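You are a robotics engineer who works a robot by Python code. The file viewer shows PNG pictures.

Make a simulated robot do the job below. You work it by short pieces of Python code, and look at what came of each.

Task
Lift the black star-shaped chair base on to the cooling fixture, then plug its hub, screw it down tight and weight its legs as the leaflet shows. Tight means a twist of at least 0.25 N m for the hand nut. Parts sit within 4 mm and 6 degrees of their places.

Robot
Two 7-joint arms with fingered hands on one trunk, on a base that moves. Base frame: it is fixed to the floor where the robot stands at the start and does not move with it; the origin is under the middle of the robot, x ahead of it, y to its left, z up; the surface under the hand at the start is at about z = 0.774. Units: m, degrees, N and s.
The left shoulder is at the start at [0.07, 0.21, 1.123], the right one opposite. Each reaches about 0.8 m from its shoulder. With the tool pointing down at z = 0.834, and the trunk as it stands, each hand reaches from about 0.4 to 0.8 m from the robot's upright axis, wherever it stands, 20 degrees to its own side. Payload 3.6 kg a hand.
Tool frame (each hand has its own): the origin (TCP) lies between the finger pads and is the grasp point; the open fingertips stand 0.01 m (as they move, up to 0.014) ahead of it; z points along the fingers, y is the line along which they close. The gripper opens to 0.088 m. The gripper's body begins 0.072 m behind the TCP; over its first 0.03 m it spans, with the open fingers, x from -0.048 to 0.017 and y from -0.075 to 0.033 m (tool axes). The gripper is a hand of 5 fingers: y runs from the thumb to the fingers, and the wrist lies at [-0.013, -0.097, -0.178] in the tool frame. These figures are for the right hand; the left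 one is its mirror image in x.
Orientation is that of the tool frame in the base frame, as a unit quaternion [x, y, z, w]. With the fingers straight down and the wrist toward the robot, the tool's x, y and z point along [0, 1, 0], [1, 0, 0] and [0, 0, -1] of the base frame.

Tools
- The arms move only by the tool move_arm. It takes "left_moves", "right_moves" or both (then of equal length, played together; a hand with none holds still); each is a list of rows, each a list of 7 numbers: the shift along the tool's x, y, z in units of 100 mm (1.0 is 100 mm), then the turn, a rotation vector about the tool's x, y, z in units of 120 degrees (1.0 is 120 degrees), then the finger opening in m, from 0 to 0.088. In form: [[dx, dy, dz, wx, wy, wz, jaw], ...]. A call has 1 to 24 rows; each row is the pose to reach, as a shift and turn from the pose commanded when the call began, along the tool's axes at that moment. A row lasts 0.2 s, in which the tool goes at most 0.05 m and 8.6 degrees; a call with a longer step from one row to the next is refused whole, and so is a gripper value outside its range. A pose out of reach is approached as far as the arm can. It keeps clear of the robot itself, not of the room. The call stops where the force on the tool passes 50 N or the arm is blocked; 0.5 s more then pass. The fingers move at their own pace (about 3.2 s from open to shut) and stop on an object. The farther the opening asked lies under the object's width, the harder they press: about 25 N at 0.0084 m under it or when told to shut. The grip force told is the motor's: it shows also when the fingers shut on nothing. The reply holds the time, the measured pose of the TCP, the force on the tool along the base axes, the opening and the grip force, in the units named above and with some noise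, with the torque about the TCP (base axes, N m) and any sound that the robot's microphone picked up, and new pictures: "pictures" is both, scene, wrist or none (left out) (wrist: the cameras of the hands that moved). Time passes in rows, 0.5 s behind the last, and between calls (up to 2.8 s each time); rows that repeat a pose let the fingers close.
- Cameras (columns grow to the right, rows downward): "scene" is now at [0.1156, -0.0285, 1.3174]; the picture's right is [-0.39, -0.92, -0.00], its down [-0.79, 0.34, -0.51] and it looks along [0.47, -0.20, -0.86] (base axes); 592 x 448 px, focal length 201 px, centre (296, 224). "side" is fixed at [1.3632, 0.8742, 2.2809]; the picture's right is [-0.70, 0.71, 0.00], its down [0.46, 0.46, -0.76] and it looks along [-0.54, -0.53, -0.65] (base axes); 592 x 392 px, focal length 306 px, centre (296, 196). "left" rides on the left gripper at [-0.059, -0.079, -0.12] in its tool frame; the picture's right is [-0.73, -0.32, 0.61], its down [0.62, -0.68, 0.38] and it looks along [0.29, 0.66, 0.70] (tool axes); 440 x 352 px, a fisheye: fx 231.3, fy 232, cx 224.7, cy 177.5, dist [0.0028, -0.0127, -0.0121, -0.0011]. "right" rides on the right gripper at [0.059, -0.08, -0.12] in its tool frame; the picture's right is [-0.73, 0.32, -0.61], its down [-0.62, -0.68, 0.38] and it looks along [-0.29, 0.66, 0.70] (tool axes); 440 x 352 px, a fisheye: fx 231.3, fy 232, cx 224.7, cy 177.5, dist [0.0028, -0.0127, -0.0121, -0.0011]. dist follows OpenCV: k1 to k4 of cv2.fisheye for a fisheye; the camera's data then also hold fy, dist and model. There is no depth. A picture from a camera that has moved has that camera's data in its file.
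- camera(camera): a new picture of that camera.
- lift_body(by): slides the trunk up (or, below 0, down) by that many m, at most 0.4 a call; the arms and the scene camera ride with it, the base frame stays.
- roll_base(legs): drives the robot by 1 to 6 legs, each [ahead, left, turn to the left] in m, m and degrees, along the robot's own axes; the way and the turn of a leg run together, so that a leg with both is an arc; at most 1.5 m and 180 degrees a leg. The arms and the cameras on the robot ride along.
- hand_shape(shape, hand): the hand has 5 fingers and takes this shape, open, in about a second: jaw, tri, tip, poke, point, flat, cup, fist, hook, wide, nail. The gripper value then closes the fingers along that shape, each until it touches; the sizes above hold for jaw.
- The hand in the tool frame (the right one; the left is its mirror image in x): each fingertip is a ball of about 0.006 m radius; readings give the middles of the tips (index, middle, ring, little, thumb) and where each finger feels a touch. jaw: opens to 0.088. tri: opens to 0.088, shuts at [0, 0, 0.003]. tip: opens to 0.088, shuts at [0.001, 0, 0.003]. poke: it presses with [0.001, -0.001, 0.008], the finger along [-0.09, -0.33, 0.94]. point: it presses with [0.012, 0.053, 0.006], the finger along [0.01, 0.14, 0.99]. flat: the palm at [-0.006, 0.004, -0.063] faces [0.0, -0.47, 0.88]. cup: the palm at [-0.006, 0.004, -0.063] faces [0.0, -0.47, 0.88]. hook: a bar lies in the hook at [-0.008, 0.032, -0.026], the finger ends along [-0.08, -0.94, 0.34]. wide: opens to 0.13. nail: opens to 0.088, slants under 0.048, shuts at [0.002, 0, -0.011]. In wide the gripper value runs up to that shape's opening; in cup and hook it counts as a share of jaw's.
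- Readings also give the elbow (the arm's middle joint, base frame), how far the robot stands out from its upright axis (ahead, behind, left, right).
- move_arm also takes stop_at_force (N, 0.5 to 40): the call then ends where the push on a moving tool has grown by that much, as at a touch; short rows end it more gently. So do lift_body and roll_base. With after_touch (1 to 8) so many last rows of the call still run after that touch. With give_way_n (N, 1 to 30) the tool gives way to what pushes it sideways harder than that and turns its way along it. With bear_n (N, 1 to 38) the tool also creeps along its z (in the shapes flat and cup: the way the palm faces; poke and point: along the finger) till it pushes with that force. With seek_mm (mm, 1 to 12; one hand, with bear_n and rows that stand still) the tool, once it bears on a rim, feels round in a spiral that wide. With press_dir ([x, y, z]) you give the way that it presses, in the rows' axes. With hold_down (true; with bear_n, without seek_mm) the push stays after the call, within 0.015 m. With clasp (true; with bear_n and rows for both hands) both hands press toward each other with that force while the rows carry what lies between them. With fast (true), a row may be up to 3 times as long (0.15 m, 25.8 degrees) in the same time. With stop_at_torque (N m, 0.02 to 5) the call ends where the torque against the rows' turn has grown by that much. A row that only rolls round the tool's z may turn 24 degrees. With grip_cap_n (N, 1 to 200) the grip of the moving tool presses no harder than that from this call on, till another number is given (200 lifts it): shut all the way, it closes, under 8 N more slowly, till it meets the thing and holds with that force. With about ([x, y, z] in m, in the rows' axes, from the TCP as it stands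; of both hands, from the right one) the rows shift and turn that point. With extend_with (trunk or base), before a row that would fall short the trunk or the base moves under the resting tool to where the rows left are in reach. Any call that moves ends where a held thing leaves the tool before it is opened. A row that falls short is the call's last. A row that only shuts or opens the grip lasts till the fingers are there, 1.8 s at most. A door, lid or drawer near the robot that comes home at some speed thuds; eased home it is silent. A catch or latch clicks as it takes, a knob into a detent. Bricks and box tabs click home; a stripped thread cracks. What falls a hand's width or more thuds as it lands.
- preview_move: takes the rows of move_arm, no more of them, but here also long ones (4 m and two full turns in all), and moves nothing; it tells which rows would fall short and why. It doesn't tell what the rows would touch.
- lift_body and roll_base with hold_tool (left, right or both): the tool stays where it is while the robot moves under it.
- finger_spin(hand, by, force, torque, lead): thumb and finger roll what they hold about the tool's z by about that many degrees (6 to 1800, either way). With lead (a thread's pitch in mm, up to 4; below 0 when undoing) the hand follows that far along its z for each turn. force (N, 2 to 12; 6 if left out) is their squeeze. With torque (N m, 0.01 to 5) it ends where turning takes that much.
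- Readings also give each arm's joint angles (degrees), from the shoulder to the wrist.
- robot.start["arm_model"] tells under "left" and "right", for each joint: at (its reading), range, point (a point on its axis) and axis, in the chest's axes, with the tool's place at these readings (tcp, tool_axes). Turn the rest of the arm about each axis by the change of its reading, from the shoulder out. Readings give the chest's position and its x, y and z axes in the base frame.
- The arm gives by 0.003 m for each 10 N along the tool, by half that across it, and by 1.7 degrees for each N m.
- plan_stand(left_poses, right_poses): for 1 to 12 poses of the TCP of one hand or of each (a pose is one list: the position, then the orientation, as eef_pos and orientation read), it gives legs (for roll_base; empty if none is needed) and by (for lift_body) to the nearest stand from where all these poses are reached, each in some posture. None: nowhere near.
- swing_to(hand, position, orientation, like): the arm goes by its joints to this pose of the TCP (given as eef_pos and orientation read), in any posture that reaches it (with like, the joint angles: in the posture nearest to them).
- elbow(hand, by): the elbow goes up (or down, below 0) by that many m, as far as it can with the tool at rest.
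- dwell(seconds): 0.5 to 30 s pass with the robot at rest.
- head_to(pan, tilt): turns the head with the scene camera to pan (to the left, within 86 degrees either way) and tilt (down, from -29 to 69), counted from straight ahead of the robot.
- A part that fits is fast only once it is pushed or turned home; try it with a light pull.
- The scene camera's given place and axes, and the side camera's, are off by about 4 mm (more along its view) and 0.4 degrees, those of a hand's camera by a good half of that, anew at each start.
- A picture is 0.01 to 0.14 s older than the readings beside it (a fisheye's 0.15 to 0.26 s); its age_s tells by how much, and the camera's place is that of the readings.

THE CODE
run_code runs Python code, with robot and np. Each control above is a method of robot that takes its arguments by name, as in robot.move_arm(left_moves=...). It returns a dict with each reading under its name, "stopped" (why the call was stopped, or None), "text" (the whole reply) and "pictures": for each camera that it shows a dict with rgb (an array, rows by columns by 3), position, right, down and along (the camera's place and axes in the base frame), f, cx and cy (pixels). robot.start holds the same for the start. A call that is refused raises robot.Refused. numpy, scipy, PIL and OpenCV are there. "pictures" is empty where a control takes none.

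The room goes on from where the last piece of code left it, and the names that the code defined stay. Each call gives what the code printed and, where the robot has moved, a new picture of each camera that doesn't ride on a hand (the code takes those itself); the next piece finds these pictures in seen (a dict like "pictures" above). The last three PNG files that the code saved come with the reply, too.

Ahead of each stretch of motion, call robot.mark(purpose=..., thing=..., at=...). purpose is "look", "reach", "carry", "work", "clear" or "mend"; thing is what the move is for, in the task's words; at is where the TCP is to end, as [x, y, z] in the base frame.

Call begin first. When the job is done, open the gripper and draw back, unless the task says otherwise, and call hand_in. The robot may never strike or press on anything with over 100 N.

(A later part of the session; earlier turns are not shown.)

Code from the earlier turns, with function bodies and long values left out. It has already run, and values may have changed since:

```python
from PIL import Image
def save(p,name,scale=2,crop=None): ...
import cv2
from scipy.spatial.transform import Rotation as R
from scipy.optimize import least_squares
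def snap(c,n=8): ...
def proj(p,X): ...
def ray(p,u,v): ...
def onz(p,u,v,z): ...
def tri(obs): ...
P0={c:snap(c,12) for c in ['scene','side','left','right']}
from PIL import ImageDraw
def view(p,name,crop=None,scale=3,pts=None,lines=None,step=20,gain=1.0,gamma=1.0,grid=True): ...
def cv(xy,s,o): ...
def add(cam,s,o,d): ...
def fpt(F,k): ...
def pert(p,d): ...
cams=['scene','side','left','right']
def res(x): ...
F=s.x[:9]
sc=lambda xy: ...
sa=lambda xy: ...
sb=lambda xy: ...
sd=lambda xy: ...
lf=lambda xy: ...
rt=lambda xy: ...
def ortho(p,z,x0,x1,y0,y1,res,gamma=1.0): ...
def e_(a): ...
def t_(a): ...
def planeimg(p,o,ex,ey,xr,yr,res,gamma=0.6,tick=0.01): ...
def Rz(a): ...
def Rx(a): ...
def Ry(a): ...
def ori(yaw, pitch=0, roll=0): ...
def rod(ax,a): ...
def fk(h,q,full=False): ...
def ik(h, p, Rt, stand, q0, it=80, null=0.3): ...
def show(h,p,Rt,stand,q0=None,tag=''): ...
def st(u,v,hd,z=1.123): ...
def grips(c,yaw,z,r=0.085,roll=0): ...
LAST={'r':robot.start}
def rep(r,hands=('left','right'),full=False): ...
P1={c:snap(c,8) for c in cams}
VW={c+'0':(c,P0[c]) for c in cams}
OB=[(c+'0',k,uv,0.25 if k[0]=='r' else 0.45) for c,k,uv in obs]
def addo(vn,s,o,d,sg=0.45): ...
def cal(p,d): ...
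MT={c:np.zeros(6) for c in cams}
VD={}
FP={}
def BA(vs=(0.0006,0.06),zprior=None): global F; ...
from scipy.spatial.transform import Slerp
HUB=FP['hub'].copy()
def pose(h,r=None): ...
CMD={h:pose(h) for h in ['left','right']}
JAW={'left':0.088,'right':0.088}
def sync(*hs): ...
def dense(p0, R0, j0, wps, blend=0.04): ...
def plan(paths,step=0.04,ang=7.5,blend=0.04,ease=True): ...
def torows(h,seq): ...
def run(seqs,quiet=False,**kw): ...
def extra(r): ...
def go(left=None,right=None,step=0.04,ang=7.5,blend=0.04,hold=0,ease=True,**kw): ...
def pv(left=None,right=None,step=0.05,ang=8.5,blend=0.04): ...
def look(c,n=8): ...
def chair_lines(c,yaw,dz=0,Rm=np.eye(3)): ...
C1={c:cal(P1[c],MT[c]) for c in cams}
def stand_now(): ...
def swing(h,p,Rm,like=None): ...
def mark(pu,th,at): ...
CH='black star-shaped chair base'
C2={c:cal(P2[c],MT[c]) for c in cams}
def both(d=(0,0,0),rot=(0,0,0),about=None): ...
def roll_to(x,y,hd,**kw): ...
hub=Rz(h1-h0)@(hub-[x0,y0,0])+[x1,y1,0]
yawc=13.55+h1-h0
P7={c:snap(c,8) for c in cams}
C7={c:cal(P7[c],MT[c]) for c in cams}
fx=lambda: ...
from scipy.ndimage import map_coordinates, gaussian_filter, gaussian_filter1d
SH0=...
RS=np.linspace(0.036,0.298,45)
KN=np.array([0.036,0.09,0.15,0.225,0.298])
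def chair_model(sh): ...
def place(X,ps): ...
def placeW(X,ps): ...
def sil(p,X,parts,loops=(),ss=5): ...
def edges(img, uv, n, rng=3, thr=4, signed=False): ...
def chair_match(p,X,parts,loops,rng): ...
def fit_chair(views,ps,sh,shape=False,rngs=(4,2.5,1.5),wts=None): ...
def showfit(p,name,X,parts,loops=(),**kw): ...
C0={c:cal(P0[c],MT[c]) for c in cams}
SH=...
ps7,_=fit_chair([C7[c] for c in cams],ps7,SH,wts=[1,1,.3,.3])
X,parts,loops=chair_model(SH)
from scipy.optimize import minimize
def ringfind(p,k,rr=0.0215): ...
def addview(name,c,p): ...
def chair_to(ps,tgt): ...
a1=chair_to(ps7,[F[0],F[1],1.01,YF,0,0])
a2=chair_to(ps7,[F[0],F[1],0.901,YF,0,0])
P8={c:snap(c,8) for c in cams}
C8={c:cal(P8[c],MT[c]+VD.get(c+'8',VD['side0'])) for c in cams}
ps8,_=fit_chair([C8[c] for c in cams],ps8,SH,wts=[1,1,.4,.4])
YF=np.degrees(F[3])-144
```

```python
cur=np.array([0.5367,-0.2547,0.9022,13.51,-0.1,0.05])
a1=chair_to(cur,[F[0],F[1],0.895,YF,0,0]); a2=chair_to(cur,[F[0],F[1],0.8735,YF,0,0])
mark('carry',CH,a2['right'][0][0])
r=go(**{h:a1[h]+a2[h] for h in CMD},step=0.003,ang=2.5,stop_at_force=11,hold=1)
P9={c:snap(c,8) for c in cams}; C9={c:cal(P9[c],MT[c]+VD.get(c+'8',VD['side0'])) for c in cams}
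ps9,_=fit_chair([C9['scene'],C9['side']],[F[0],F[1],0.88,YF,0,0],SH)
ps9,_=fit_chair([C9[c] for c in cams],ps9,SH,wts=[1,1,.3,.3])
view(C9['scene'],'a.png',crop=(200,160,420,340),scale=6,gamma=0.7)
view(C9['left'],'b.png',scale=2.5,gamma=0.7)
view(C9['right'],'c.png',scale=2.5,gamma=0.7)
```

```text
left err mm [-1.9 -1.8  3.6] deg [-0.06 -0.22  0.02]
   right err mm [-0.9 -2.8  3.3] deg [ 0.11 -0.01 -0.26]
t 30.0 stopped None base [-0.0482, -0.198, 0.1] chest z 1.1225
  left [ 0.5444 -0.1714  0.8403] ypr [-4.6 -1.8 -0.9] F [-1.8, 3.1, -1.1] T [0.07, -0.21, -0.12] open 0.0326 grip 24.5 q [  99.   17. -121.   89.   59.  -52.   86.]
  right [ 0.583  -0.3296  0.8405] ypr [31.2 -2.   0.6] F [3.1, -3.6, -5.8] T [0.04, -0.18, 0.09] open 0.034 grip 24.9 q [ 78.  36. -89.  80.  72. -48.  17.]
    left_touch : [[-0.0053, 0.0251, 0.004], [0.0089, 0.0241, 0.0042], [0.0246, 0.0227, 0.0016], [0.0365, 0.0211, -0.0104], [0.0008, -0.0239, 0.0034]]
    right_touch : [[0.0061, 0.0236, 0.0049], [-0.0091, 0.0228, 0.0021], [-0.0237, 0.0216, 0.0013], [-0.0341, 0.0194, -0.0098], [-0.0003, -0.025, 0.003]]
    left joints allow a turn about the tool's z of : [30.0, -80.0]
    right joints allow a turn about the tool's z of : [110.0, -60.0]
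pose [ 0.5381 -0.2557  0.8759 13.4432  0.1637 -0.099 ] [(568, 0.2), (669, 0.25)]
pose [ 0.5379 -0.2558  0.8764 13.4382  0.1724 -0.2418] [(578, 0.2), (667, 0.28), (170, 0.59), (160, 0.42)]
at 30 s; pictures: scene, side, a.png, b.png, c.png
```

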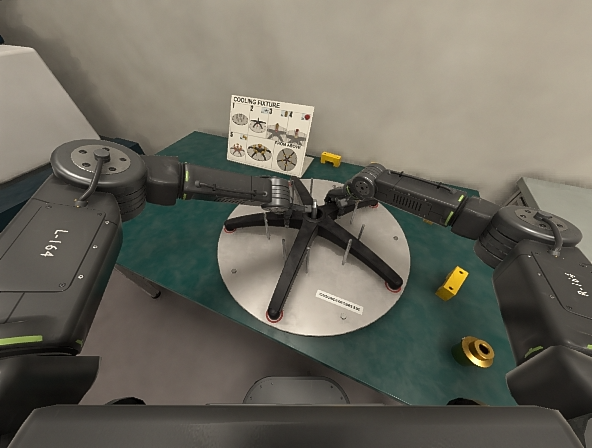

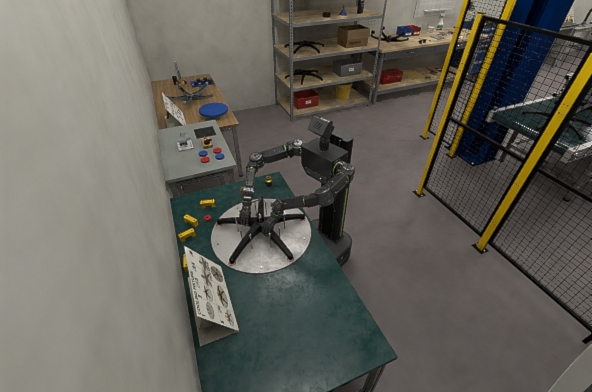

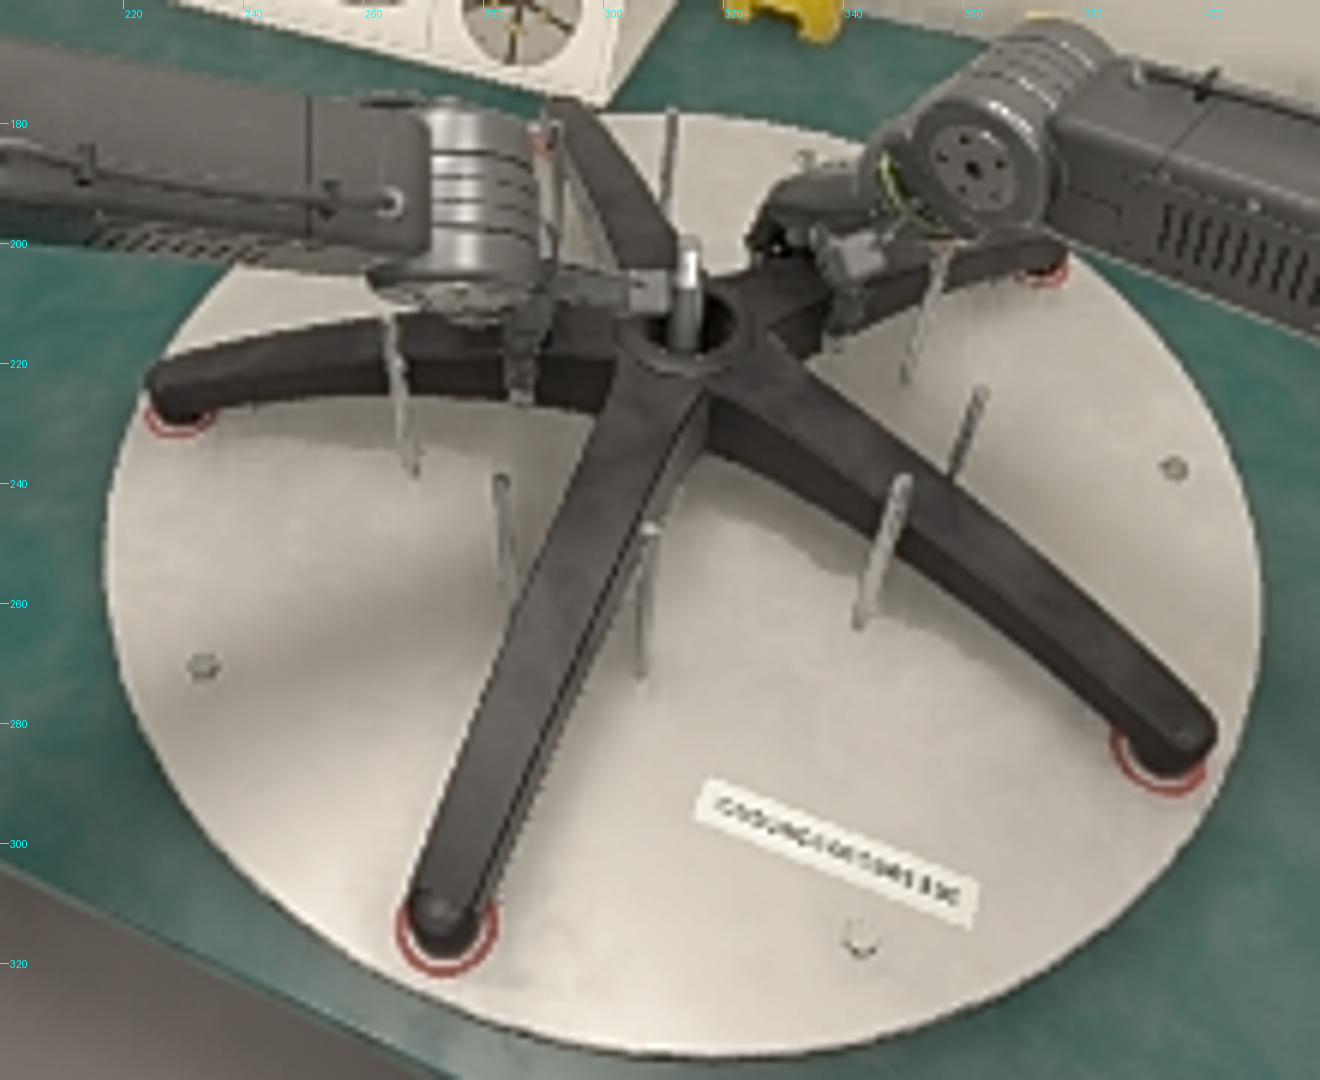

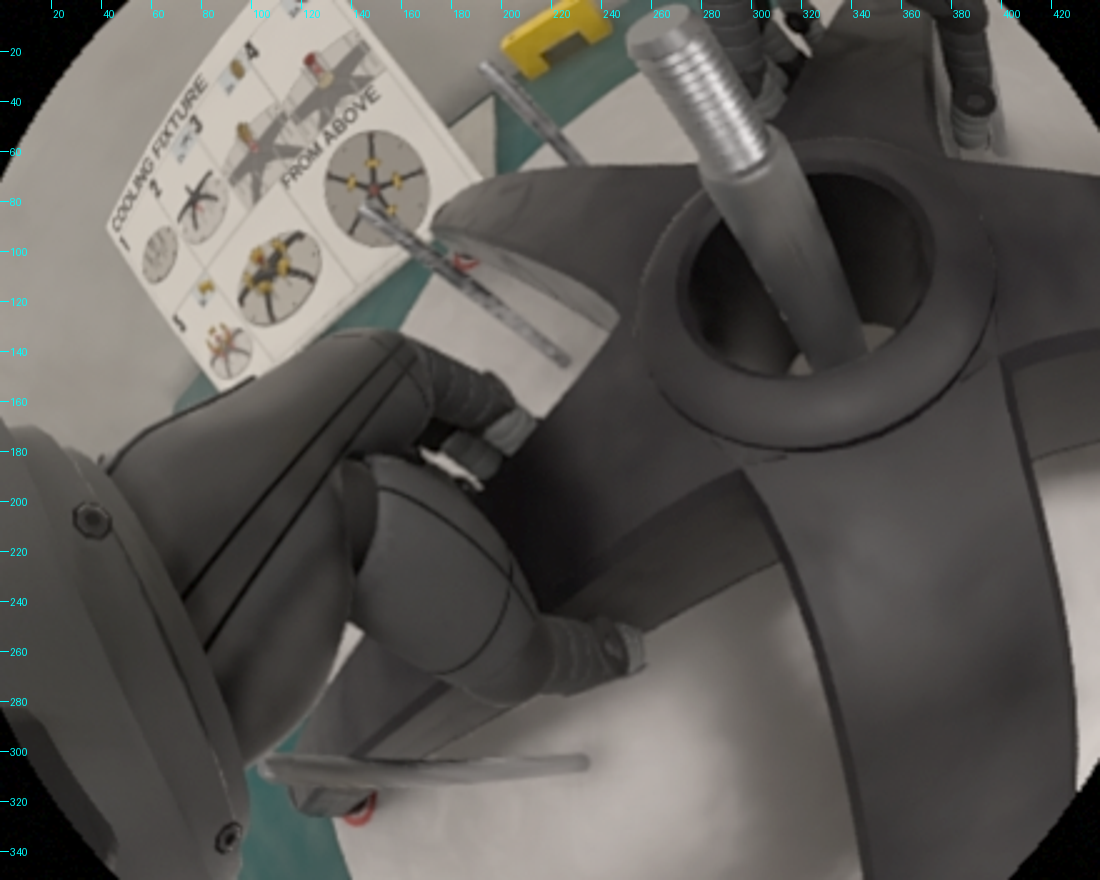

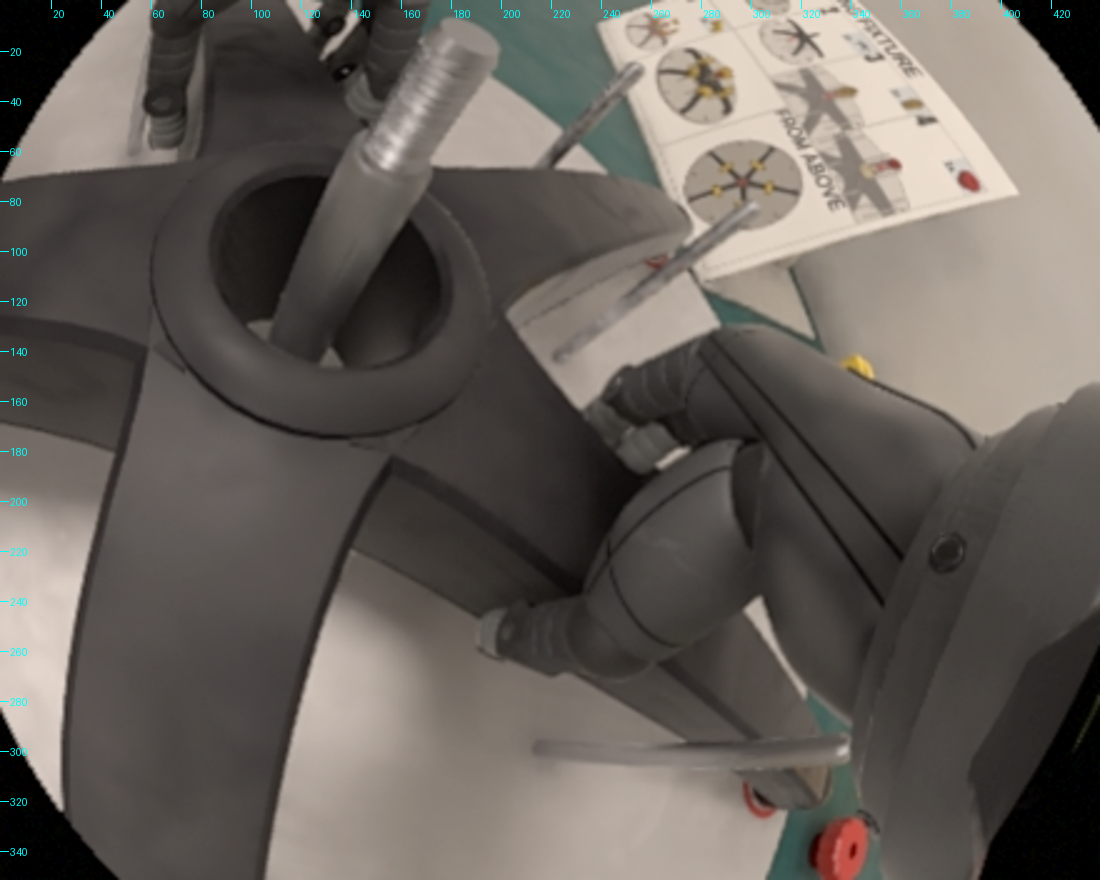

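```python
for c in ['scene','left','right']: VW[c+'9']=(c,P9[c])
addo('left9',2.5,(0,0),{('p',):(658,27),('t',3,-1):(485,67),('t',3,1):(365,208),('b',3,1):(566,362),('t',4,1):(262,767),('b',4,1):(583,762.5)},0.7)
addo('right9',2.5,(0,0),{('p',):(471,39),('t',3,1):(637,68),('t',3,-1):(756,207),('b',3,-1):(560,358),('b',2,-1):(539,748)},0.7)
addo('scene9',6,(200,160),{('r',0):(447,925.5),('r',1):(1159,750)},0.25)
BA(vs=(0.0006,0.08),zprior=(0.774,0.0005))
def cyl_model(levels,groups,loops=(),n=40):
    b=np.linspace(0,2*np.pi,n,endpoint=False); X=[];parts=[]
    for (r0,z0),(r1,z1),m in groups:
        s0=len(X)
        for t in np.linspace(0,1,m): r_=r0+(r1-r0)*t; X+=list(np.stack([r_*np.cos(b),r_*np.sin(b),z0+(z1-z0)*t+0*b],-1))
        for i in range(m-1): parts.append(np.arange(s0+i*n,s0+(i+2)*n))
    lp=[]
    for r_,z in loops: lp.append(np.arange(len(X),len(X)+n)); X+=list(np.stack([r_*np.cos(b),r_*np.sin(b),z+0*b],-1))
    return np.array(X),parts,lp
def circles(c,lv): return [np.array([[c[0]+r_*np.cos(b),c[1]+r_*np.sin(b),c[2]+z] for b in np.linspace(0,2*np.pi,49)]) for r_,z in lv]
S7=cal(P7['scene'],MT['scene']+VD['scene7']); S0=cal(P0['scene'],MT['scene']+VD['scene0']); D0=cal(P0['side'],MT['side']+VD['side0']); S1=cal(P1['scene'],MT['scene']+VD['scene1'])
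pl=tri([(S0,*cv((824,757),12,(410,165))),(D0,*cv((984,125),10,(170,165)))]); print(pl)
PL=np.r_[pl[0][:2],0.76]
lv=[(0.0235,0),(0.0255,0.06),(0.015,0.06),(0.015,0.078),(0.0085,0.078)]
def around(p,X,hw): u,v=proj(p,X)[0]; return (u-hw,v-hw,u+hw,v+hw)
def tile(ims,name):
    im=Image.new('RGB',(sum(i.width for i in ims),max(i.height for i in ims))); x=0
    for i in ims: im.paste(i,(x,0)); x+=i.width
    im.save(name)
tile([view(p,None,around(p,PL+[0,0,.04],hw),250/hw,lines=circles(PL,lv),gamma=0.7) for p,hw in ((S7,26),(S0,25),(D0,10))],'a.png')
NU=np.r_[FP['nut'][:2],0.76]; nl=[(0.025,0.025),(0.025,0.013),(0.015,0),(0.006,0.025)]
R7=cal(P7['right'],MT['right']+VD['right7']); R8=cal(P8['right'],MT['right']+VD['right8']); R9=cal(P9['right'],MT['right']+VD['right9'])
tile([view(p,None,around(p,NU+[0,0,.015],hw),200/hw,lines=circles(NU,nl),gamma=0.7) for p,hw in ((R7,20),(R8,20),(R9,20),(S1,16))],'b.png')
L8=cal(P8['left'],MT['left']+VD['left8']);L9=cal(P9['left'],MT['left']+VD['left9'])
ex=FP['ltr']-FP['ltl']; ex/=np.linalg.norm(ex); ey=FP['ltl']-FP['lbl']; ey/=np.linalg.norm(ey)
tile([planeimg(p,FP['lbl'],ex,ey,(0.2,0.43),(0.12,0.3),0.0003,gamma=0.8,tick=1) for p in (L8,R8)],'c.png')
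```

```text
scene0 rms 0.20 max 0.59 ('t', 1, -1) [ 0.1 -0.1 -0.3] [ 0.   -0.   -0.03]
side0 rms 0.11 max 0.28 ('f', 'lbl') [-0.  -0.   0.1] [-0.01  0.01  0.  ]
left0 rms 0.32 max 0.94 ('b', 0, -1) [-0.4 -0.8  0.4] [ 0.02 -0.03 -0.02]
right0 rms 0.30 max 0.61 ('b', 0, 1) [ 0.4  0.1 -0.4] [0.02 0.02 0.05]
scene1 rms 0.27 max 0.68 ('t', 2, -1) [0.1 0.  0.1] [-0.02  0.03 -0.  ]
left1 rms 0.24 max 0.52 ('r', 3) [0.2 0.4 0.1] [-0.04  0.02  0.08]
right1 rms 0.22 max 0.54 ('t', 4, -1) [-0.3  0.1  0. ] [-0.01 -0.12  0.05]
scene7 rms 0.04 max 0.07 ('r', 0) [0.1 0.1 0. ] [-0.01  0.01 -0.02]
left7 rms 0.03 max 0.05 ('r', 4) [ 0.4  0.1 -0.1] [-0.01  0.05 -0.03]
right7 rms 0.08 max 0.08 ('r', 2) [ 0.6  0.5 -0.3] [-0.09  0.08 -0.05]
scene8 rms 0.11 max 0.14 ('r', 0) [-0.2  0.   0.1] [ 0.01 -0.02  0.02]
left8 rms 0.71 max 1.02 ('t', 4, 1) [-0.6 -0.  -0.1] [-0.01 -0.   -0.04]
right8 rms 0.47 max 0.94 ('b', 2, -1) [-0.4 -0.6  0.6] [ 0.07  0.02 -0.04]
scene9 rms 0.09 max 0.13 ('r', 0) [-0.2 -0.1  0.1] [ 0.01 -0.02  0.03]
left9 rms 0.60 max 1.08 ('t', 4, 1) [ 0.4  0.2 -0. ] [ 0.02 -0.02  0.  ]
right9 rms 0.45 max 0.83 ('t', 3, 1) [-0.2 -0.  -0.2] [ 0.    0.   -0.02]
F [ 0.5387 -0.2553  0.7739  2.7452  0.2977  0.1499  0.036   0.1267  0.1574] 157.29025936011666 sd [0.0009 0.001  0.0005 0.0012] cost 80.80752442669333 443
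scene [ 1.5  0.7 -0.6] [-0.13 -0.12  0.03] sd [1.2 1.1 1. ]
side [-0.4 -0.3  2.5] [-0.28  0.25  0.12] sd [3.4 3.2 3. ]
left [ 0.2 -2.4  3.4] [-0.23  0.07 -0.04] sd [0.9 1.  0.8]
right [ 1.5  0.6 -4.3] [-0.14  0.03  0.01] sd [0.9 0.9 0.8]
{'hub': array([0.7774, 0.3277, 0.8621]), 'lbl': array([1.0531, 0.1674, 0.7621]), 'ltl': array([1.1924, 0.1111, 1.0242]), 'ltr': array([ 1.029 , -0.2772,  1.0237]), 'nut': array([ 0.7227, -0.6074,  0.785 ]), 'tc': array([0.6051, 0.8017, 0.7562])}
(array([ 0.1714, -0.5935,  0.8382]), [array([-0.53,  0.23]), array([-0.06, -0.15])])
at 30 s; pictures: a.png, b.png, c.png
```

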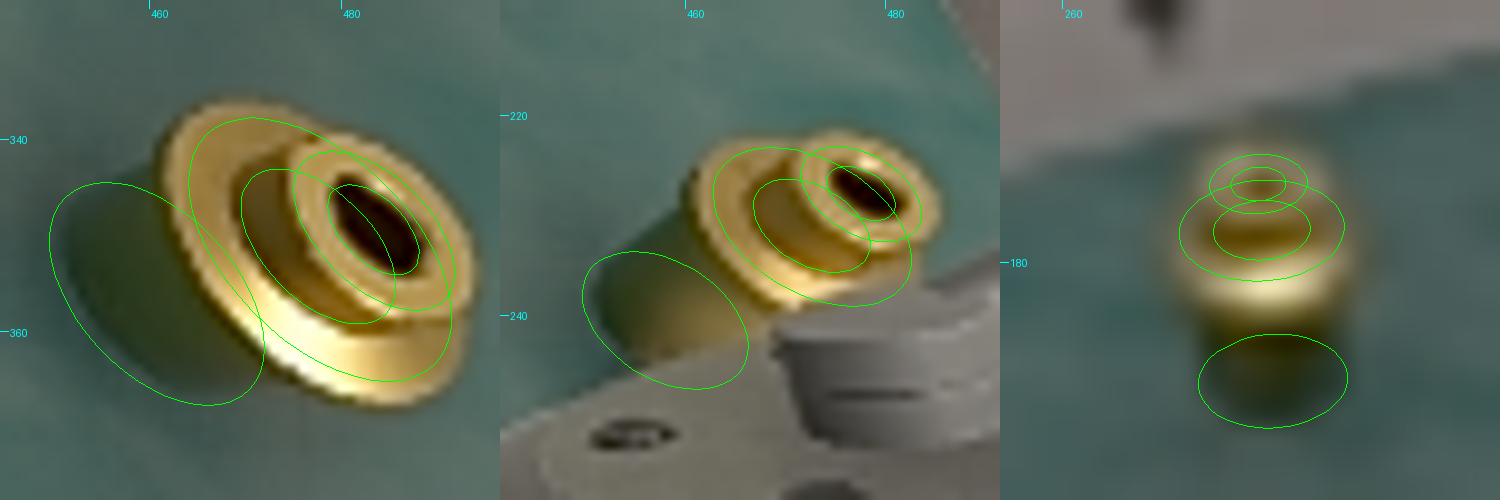

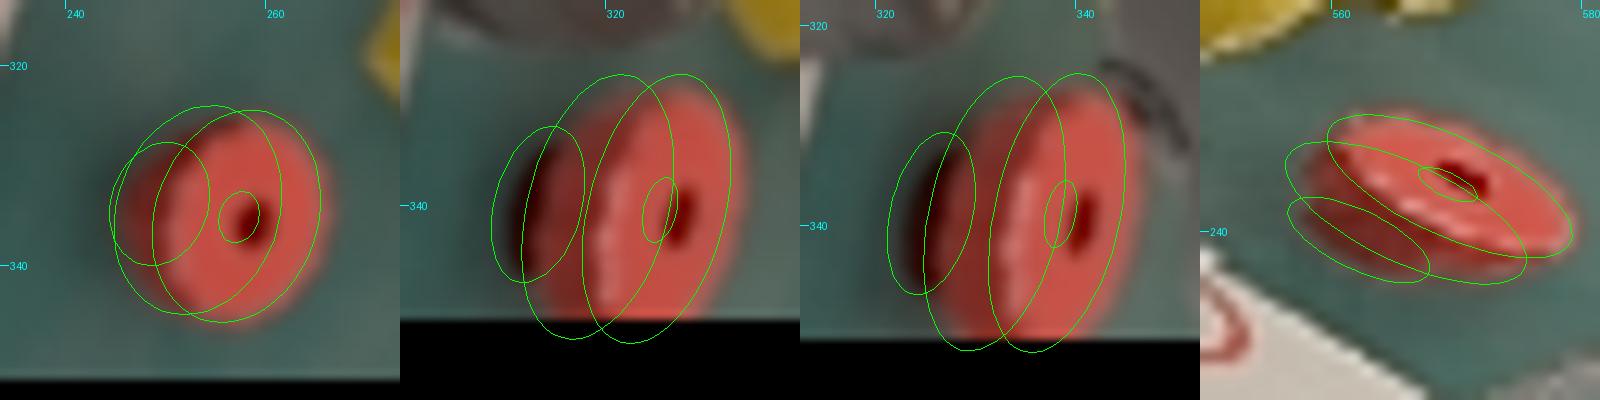

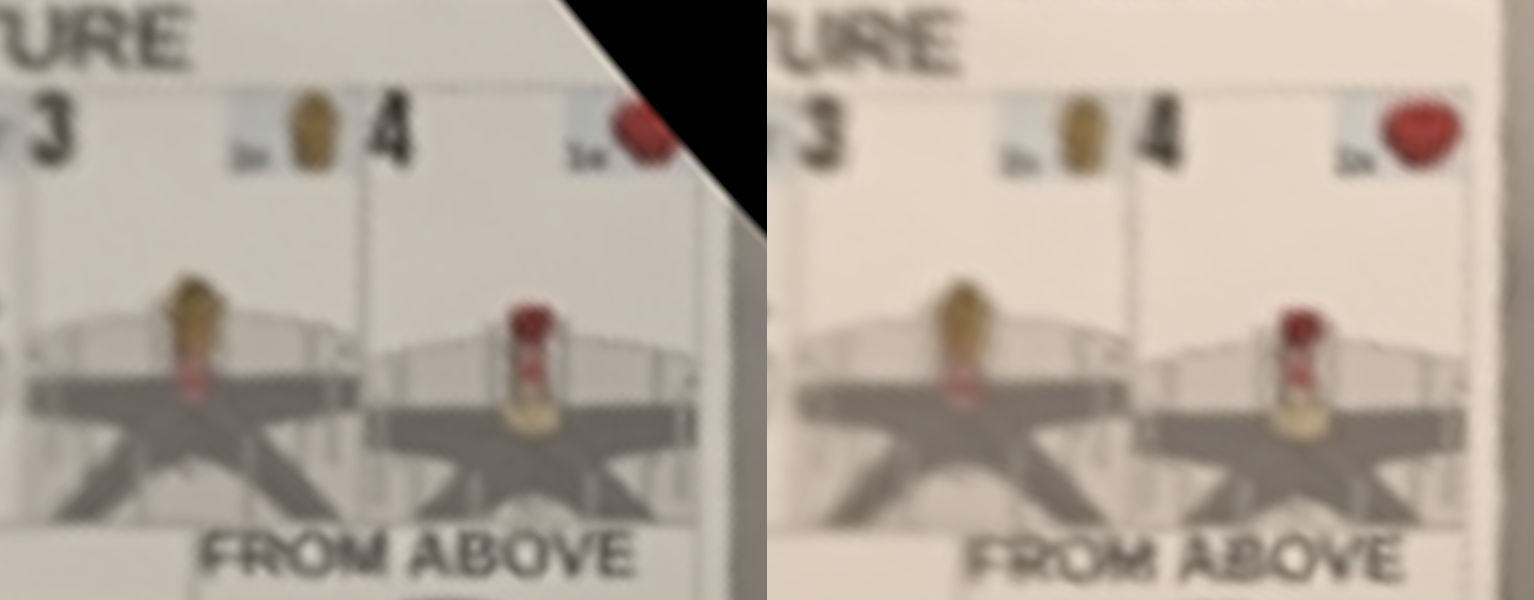

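```python
sn=stand_now(); qr=LAST['r']['right_joint angles']; ql=LAST['r']['left_joint angles']
for yaw in [-60,-30,0,20,40,60]: show('right',PL+[0,0,0.07],ori(yaw),sn,qr,'plug %d'%yaw)
for yaw in [-30,0,30,60,90,110]: show('right',[F[0],F[1],0.94],ori(yaw),sn,qr,'post %d'%yaw)
for yaw,pt in [(-30,0),(-15,0),(-15,15),(-15,25)]: show('right',NU+[0,0,0.022],ori(yaw,pt),sn,qr,'nut %d %d'%(yaw,pt))
show('left',[0.45,-0.02,0.98],ori(-55),sn,ql,'park')
```

```text
plug -60 right [ 29. 113. -83. 144.  15. -77. 135.] err 0.126 margin 0 elbow [-0.02 -0.7   1.21]
plug -30 right [ 40. 124. -99. 144.  -3. -48. 112.] err 0.098 margin 0 elbow [-0.08 -0.68  1.23]
plug 0 right [  49.  128. -104.  144.    2.  -18.   80.] err 0.013 margin 0 elbow [-0.11 -0.67  1.23]
plug 20 right [ 40. 127. -96. 139.  60.  -0.  10.] err 0.000 margin 5 elbow [-0.09 -0.67  1.25]
plug 40 right [  66.  127. -106.  133.  117.  -29.  -65.] err 0.000 margin 11 elbow [-0.13 -0.67  1.18]
plug 60 right [  72.  123. -106.  127.  122.  -45.  -82.] err 0.000 margin 17 elbow [-0.12 -0.68  1.16]
post -30 right [ 114.   12. -125.   89.   78.  -71.  109.] err 0.000 margin 10 elbow [ 0.3  -0.44  1.24]
post 0 right [ 104.   26. -110.   96.   64.  -64.   80.] err 0.000 margin 17 elbow [ 0.3  -0.52  1.19]
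post 30 right [ 92.  34. -94.  95.  70. -56.  38.] err 0.000 margin 25 elbow [ 0.29 -0.55  1.13]
post 60 right [ 87.  33. -87.  84.  94. -55. -11.] err 0.000 margin 26 elbow [ 0.29 -0.55  1.11]
post 90 right [ 89.  26. -89.  67. 119. -67. -56.] err 0.000 margin 14 elbow [ 0.31 -0.52  1.12]
post 110 right [ 93.  18. -98.  51. 133. -79. -82.] err 0.000 margin 2 elbow [ 0.32 -0.47  1.13]
nut -30 0 right [  74.   24. -106.   19.   85.  -38.   39.] err 0.076 margin 17 elbow [ 0.3  -0.51  1.03]
nut -15 0 right [ 70.  18. -90.   2.  98. -37.  -2.] err 0.079 margin 0 elbow [ 0.3  -0.47  1.02]
nut -15 15 right [  71.   24. -102.   16.   90.  -17.   18.] err 0.028 margin 14 elbow [ 0.29 -0.51  1.02]
nut -15 25 right [ 66.  21. -75.  11.  56.  -8.  26.] err 0.006 margin 9 elbow [ 0.29 -0.49  1.01]
park left [ 95.  61. -90. 111.  98. -57.  -7.] err 0.000 margin 24 elbow [0.19 0.27 1.14]
at 30 s; pictures: none, as the robot has not moved
```

```python
mark('clear',CH,CMD['right'][0]+[0,0,0.12])
up={h:CMD[h][0]+[0,0,0.12] for h in CMD}
JAW.update(left=0.062,right=0.062)
sq=plan({h:[(up[h],None,0.062)] for h in CMD},step=0.025)
for h in sq: sq[h]=[(CMD[h][0],CMD[h][1],0.062)]+sq[h]
r=run(sq)
PA={c:look(c) for c in cams}
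psA,_=fit_chair([PA['scene'],PA['side']],ps9,SH)
psA,_=fit_chair([PA[c] for c in cams],psA,SH,wts=[1,1,.3,.3])
pv(left=[([0.45,-0.02,0.99],ori(-55))],right=[([0.33,-0.52,0.97],ori(42)),(PL+[0,0,0.14],ori(48)),(PL+[0,0,0.07],ori(48))])
view(PA['left'],'b.png',scale=2.5,gamma=0.7,pts=fx())
view(PA['right'],'c.png',scale=2.5,gamma=0.7,pts=fx())
```

```text
left err mm [-3.6 -0.2  0.3] deg [0.04 0.02 0.1 ]
   right err mm [-2.1 -1.5  1.3] deg [ 0.27  0.04 -0.17]
t 34.9 stopped None base [-0.0483, -0.198, 0.2] chest z 1.1233
  left [ 0.5427 -0.1698  0.957 ] ypr [-4.5 -2.  -0.8] F [-0.7, 0.4, -0.1] T [-0.01, -0.02, -0.02] open 0.0612 grip 0.0 q [ 110.   21. -114.   92.   74.  -59.   76.]
  right [ 0.5818 -0.3283  0.9585] ypr [31.3 -2.   0.7] F [0.0, -0.2, -0.3] T [0.02, 0.06, -0.01] open 0.0641 grip 0.0 q [ 88.  37. -83.  83.  79. -61.  16.]
    left joints allow a turn about the tool's z of : [100.0, -70.0]
    right joints allow a turn about the tool's z of : [100.0, -60.0]
pose [ 0.5383 -0.2563  0.8759 13.4546  0.1662 -0.0107] [(619, 0.17), (669, 0.24)]
pose [ 0.5382 -0.2565  0.8758 13.4115  0.1416  0.0191] [(621, 0.17), (670, 0.25), (299, 0.42), (276, 0.39)]
Traceback (most recent call last):
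  File "code24", line 11, in <module>
    pv(left=[([0.45,-0.02,0.99],ori(-55))],right=[([0.33,-0.52,0.97],ori(42)),(PL+[0,0,0.14],ori(48)),(PL+[0,0,0.07],ori(48))])
    ~~^^^^^^^^^^^^^^^^^^^^^^^^^^^^^^^^^^^^^^^^^^^^^^^^^^^^^^^^^^^^^^^^^^^^^^^^^^^^^^^^^^^^^^^^^^^^^^^^^^^^^^^^^^^^^^^^^^^^^^^^^
  File "code11", line 62, in pv
    seqs=plan(paths,step,ang,blend,False); n=len(next(iter(seqs.values())))
  File "code11", line 25, in plan
    ds=np.max([np.maximum(np.linalg.norm(np.diff(X,axis=0),axis=1)/step,np.degrees((Q[:-1].inv()*Q[1:]).magnitude())/ang) for X,Q,J in Dn.values()],0)+1e-7
       ~~~~~~^^^^^^^^^^^^^^^^^^^^^^^^^^^^^^^^^^^^^^^^^^^^^^^^^^^^^^^^^^^^^^^^^^^^^^^^^^^^^^^^^^^^^^^^^^^^^^^^^^^^^^^^^^^^^^^^^^^^^^^^^^^^^^^^^^^^^^^^^
ValueError: setting an array element with a sequence. The requested array has an inhomogeneous shape after 1 dimensions. The detected shape was (2,) + inhomogeneous part.
at 35 s; pictures: scene, side
```

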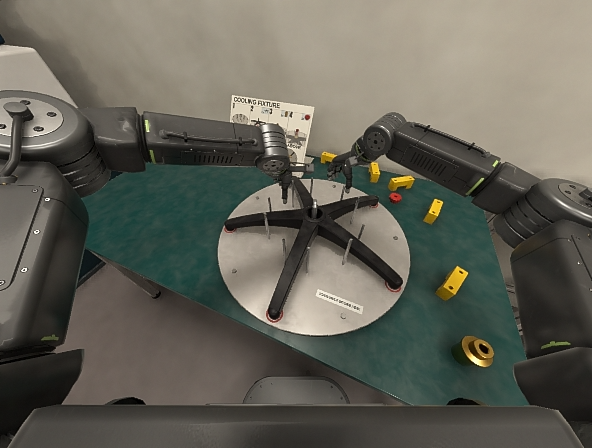

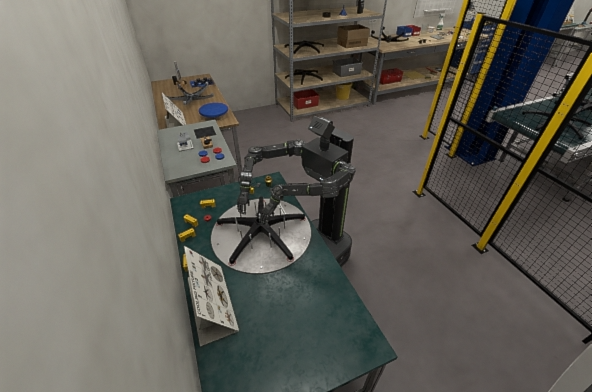

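```python
_dense=dense
def dense(p0,R0,j0,wps,blend=0.04):
    X,Q,J=_dense(p0,R0,j0,wps,blend)
    ds=np.maximum(np.linalg.norm(np.diff(X,axis=0),axis=1)/0.04,np.degrees((Q[:-1].inv()*Q[1:]).magnitude())/7.5)+1e-7
    s=np.r_[0,np.cumsum(ds)]; N=np.arange(len(X)); idx=np.interp(np.linspace(0,s[-1],601),s,N)
    return np.stack([np.interp(idx,N,X[:,k]) for k in range(3)],-1),Slerp(N,Q)(np.clip(idx,0,N[-1])),np.interp(idx,N,J)
pv(left=[([0.45,-0.02,0.99],ori(-55))],right=[([0.33,-0.52,0.97],ori(42)),(PL+[0,0,0.14],ori(48)),(PL+[0,0,0.07],ori(48))])
pv(right=[([0.33,-0.52,0.97],ori(42)),(PL+[0,0,0.14],ori(48)),(PL+[0,0,0.07],ori(48)),(PL+[0.03,0,0.2],ori(48)),([0.35,-0.45,1.03],ori(45)),([F[0],F[1],1.03],ori(40)),([F[0],F[1],0.89],ori(40))])
view(PA['left'],'b.png',scale=2.5,gamma=0.7,pts=fx())
view(PA['right'],'c.png',scale=2.5,gamma=0.7,pts=fx())
```

```text
12 rows: every row is in reach
left fingertips at the last pose, as now bent (base frame): [[0.465, -0.055, 0.988], [0.478, -0.046, 0.987], [0.488, -0.039, 0.991], [0.499, -0.032, 1.002], [0.427, 0.009, 0.989]]
right fingertips at the last pose, as now bent (base frame): [[0.191, -0.564, 0.826], [0.201, -0.574, 0.827], [0.212, -0.582, 0.83], [0.221, -0.59, 0.841], [0.144, -0.623, 0.826]]
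26 rows: every row is in reach
right fingertips at the last pose, as now bent (base frame): [[0.562, -0.229, 0.887], [0.571, -0.24, 0.888], [0.58, -0.25, 0.891], [0.588, -0.259, 0.902], [0.507, -0.281, 0.887]]
at 35 s; pictures: scene, side, b.png, c.png
```

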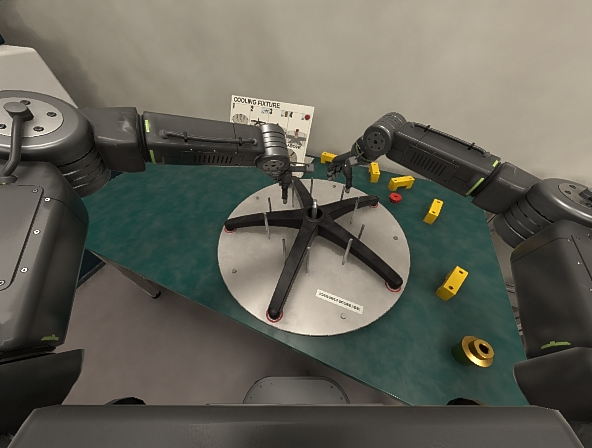

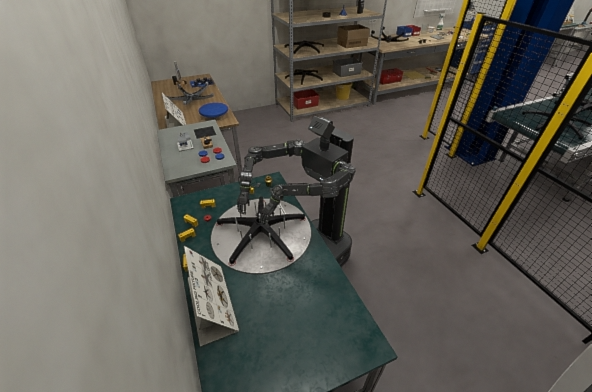

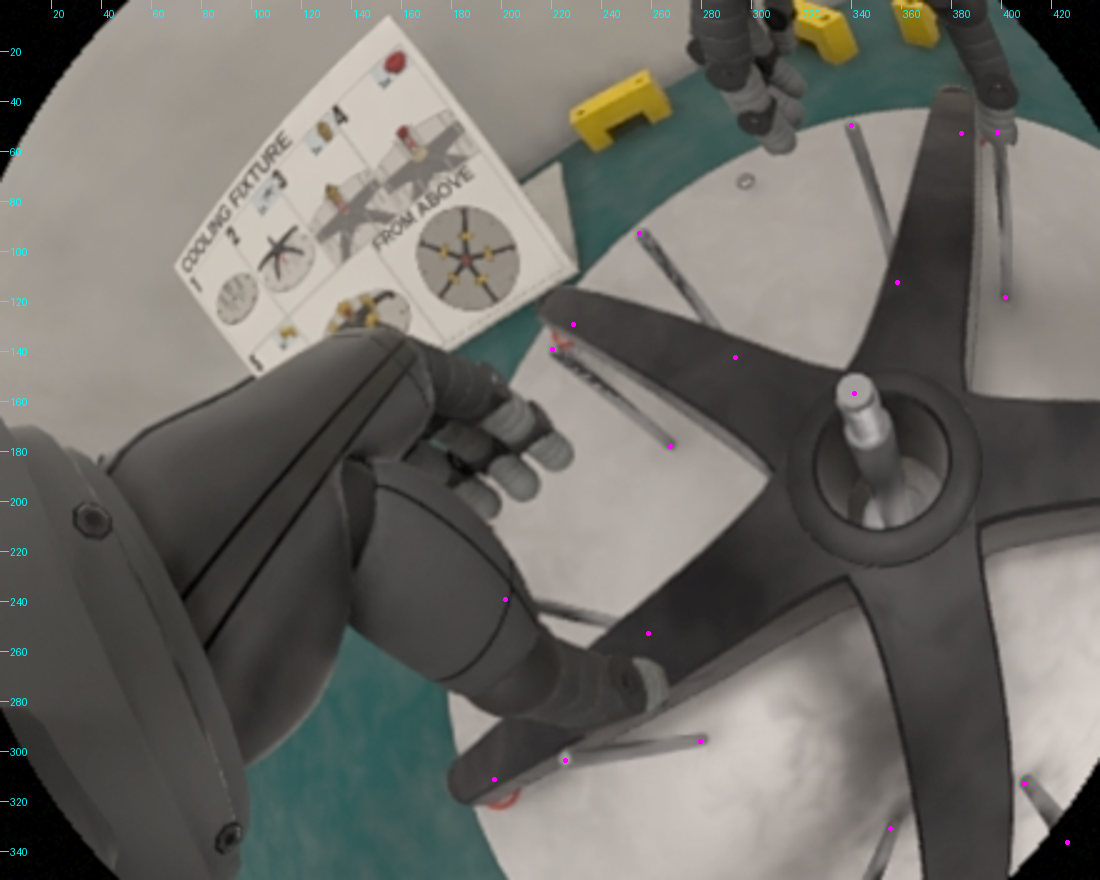

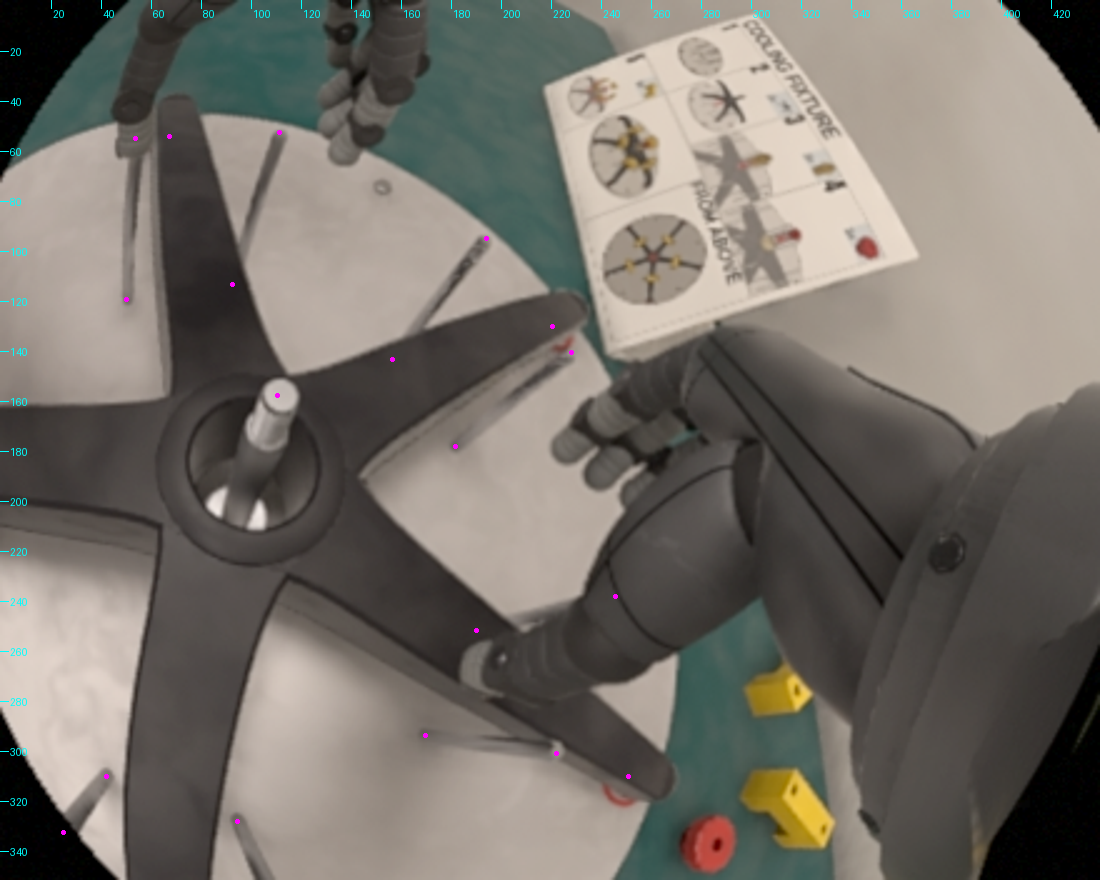

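```python
mark('reach','hub plug',PL+[0,0,0.07])
r=robot.hand_shape(shape='tri',hand='right'); rep(r,('right',)); print(r['right_fingertips']); JAW['right']=0.088
r=go(left=[([0.45,-0.02,0.99],ori(-55))],right=[([0.33,-0.52,0.96],ori(42),0.06),(PL+[0,0,0.125],ori(48),0.056)],step=0.04,blend=0.1)
print(r['right_fingertips'])
PB={c:look(c) for c in cams}
lv=[(0.0225,0),(0.03,0.052),(0.03,0.058),(0.018,0.058),(0.018,0.078),(0.009,0.078)]
view(PB['right'],'a.png',scale=2.5,gamma=0.7,lines=circles(PL,lv))
view(PB['right'],'b.png',around(PB['right'],PL+[0,0,0.05],60),scale=8,gamma=0.7,lines=circles(PL,lv))
view(PB['left'],'c.png',scale=2.5,gamma=0.7,pts=fx())
```

```text
t 35.8 stopped None base [-0.0483, -0.198, 0.2] chest z 1.1233
  right [ 0.582  -0.3278  0.9587] ypr [31.3 -2.   0.7] F [-0.1, -0.4, 0.3] T [-0.03, 0.02, -0.03] open 0.0843 grip 0.1 q [ 88.  37. -83.  83.  79. -61.  16.]
[[0.0065, 0.0488, 0.0017], [-0.0072, 0.0486, 0.0049], [-0.0209, -0.0057, -0.0425], [-0.0306, -0.0075, -0.0455], [-0.0002, -0.05, 0.0015]]
   left err mm [-2.5 -0.8  2.1] deg [ 0.1  -0.33 -0.2 ]
   right err mm [-2.6 -3.6 -0.1] deg [ 0.3   0.13 -0.09]
t 39.5 stopped None base [-0.0483, -0.198, 0.2] chest z 1.1256
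  left [ 0.4475 -0.0208  0.9921] ypr [-55.2   0.1   0.3] F [-0.8, -0.3, 0.4] T [0.0, 0.03, 0.01] open 0.0612 grip 0.0 q [ 112.   61. -109.  111.  105.  -50.   -8.]
  right [ 0.1688 -0.5971  0.8849] ypr [47.9  0.1  0.3] F [-0.3, 0.5, -0.3] T [0.02, 0.0, 0.0] open 0.0562 grip 0.0 q [  85.  134. -102.  133.  115.  -54.  -62.]
    left joints allow a turn about the tool's z of : [70.0, -140.0]
    right joints allow a turn about the tool's z of : [30.0, -170.0]
[[0.0068, 0.0335, 0.0023], [-0.0069, 0.0347, 0.0036], [-0.0212, -0.0058, -0.0462], [-0.0299, -0.0074, -0.0511], [0.0003, -0.0349, 0.0016]]
at 39 s; pictures: scene, side, a.png, b.png, c.png
```

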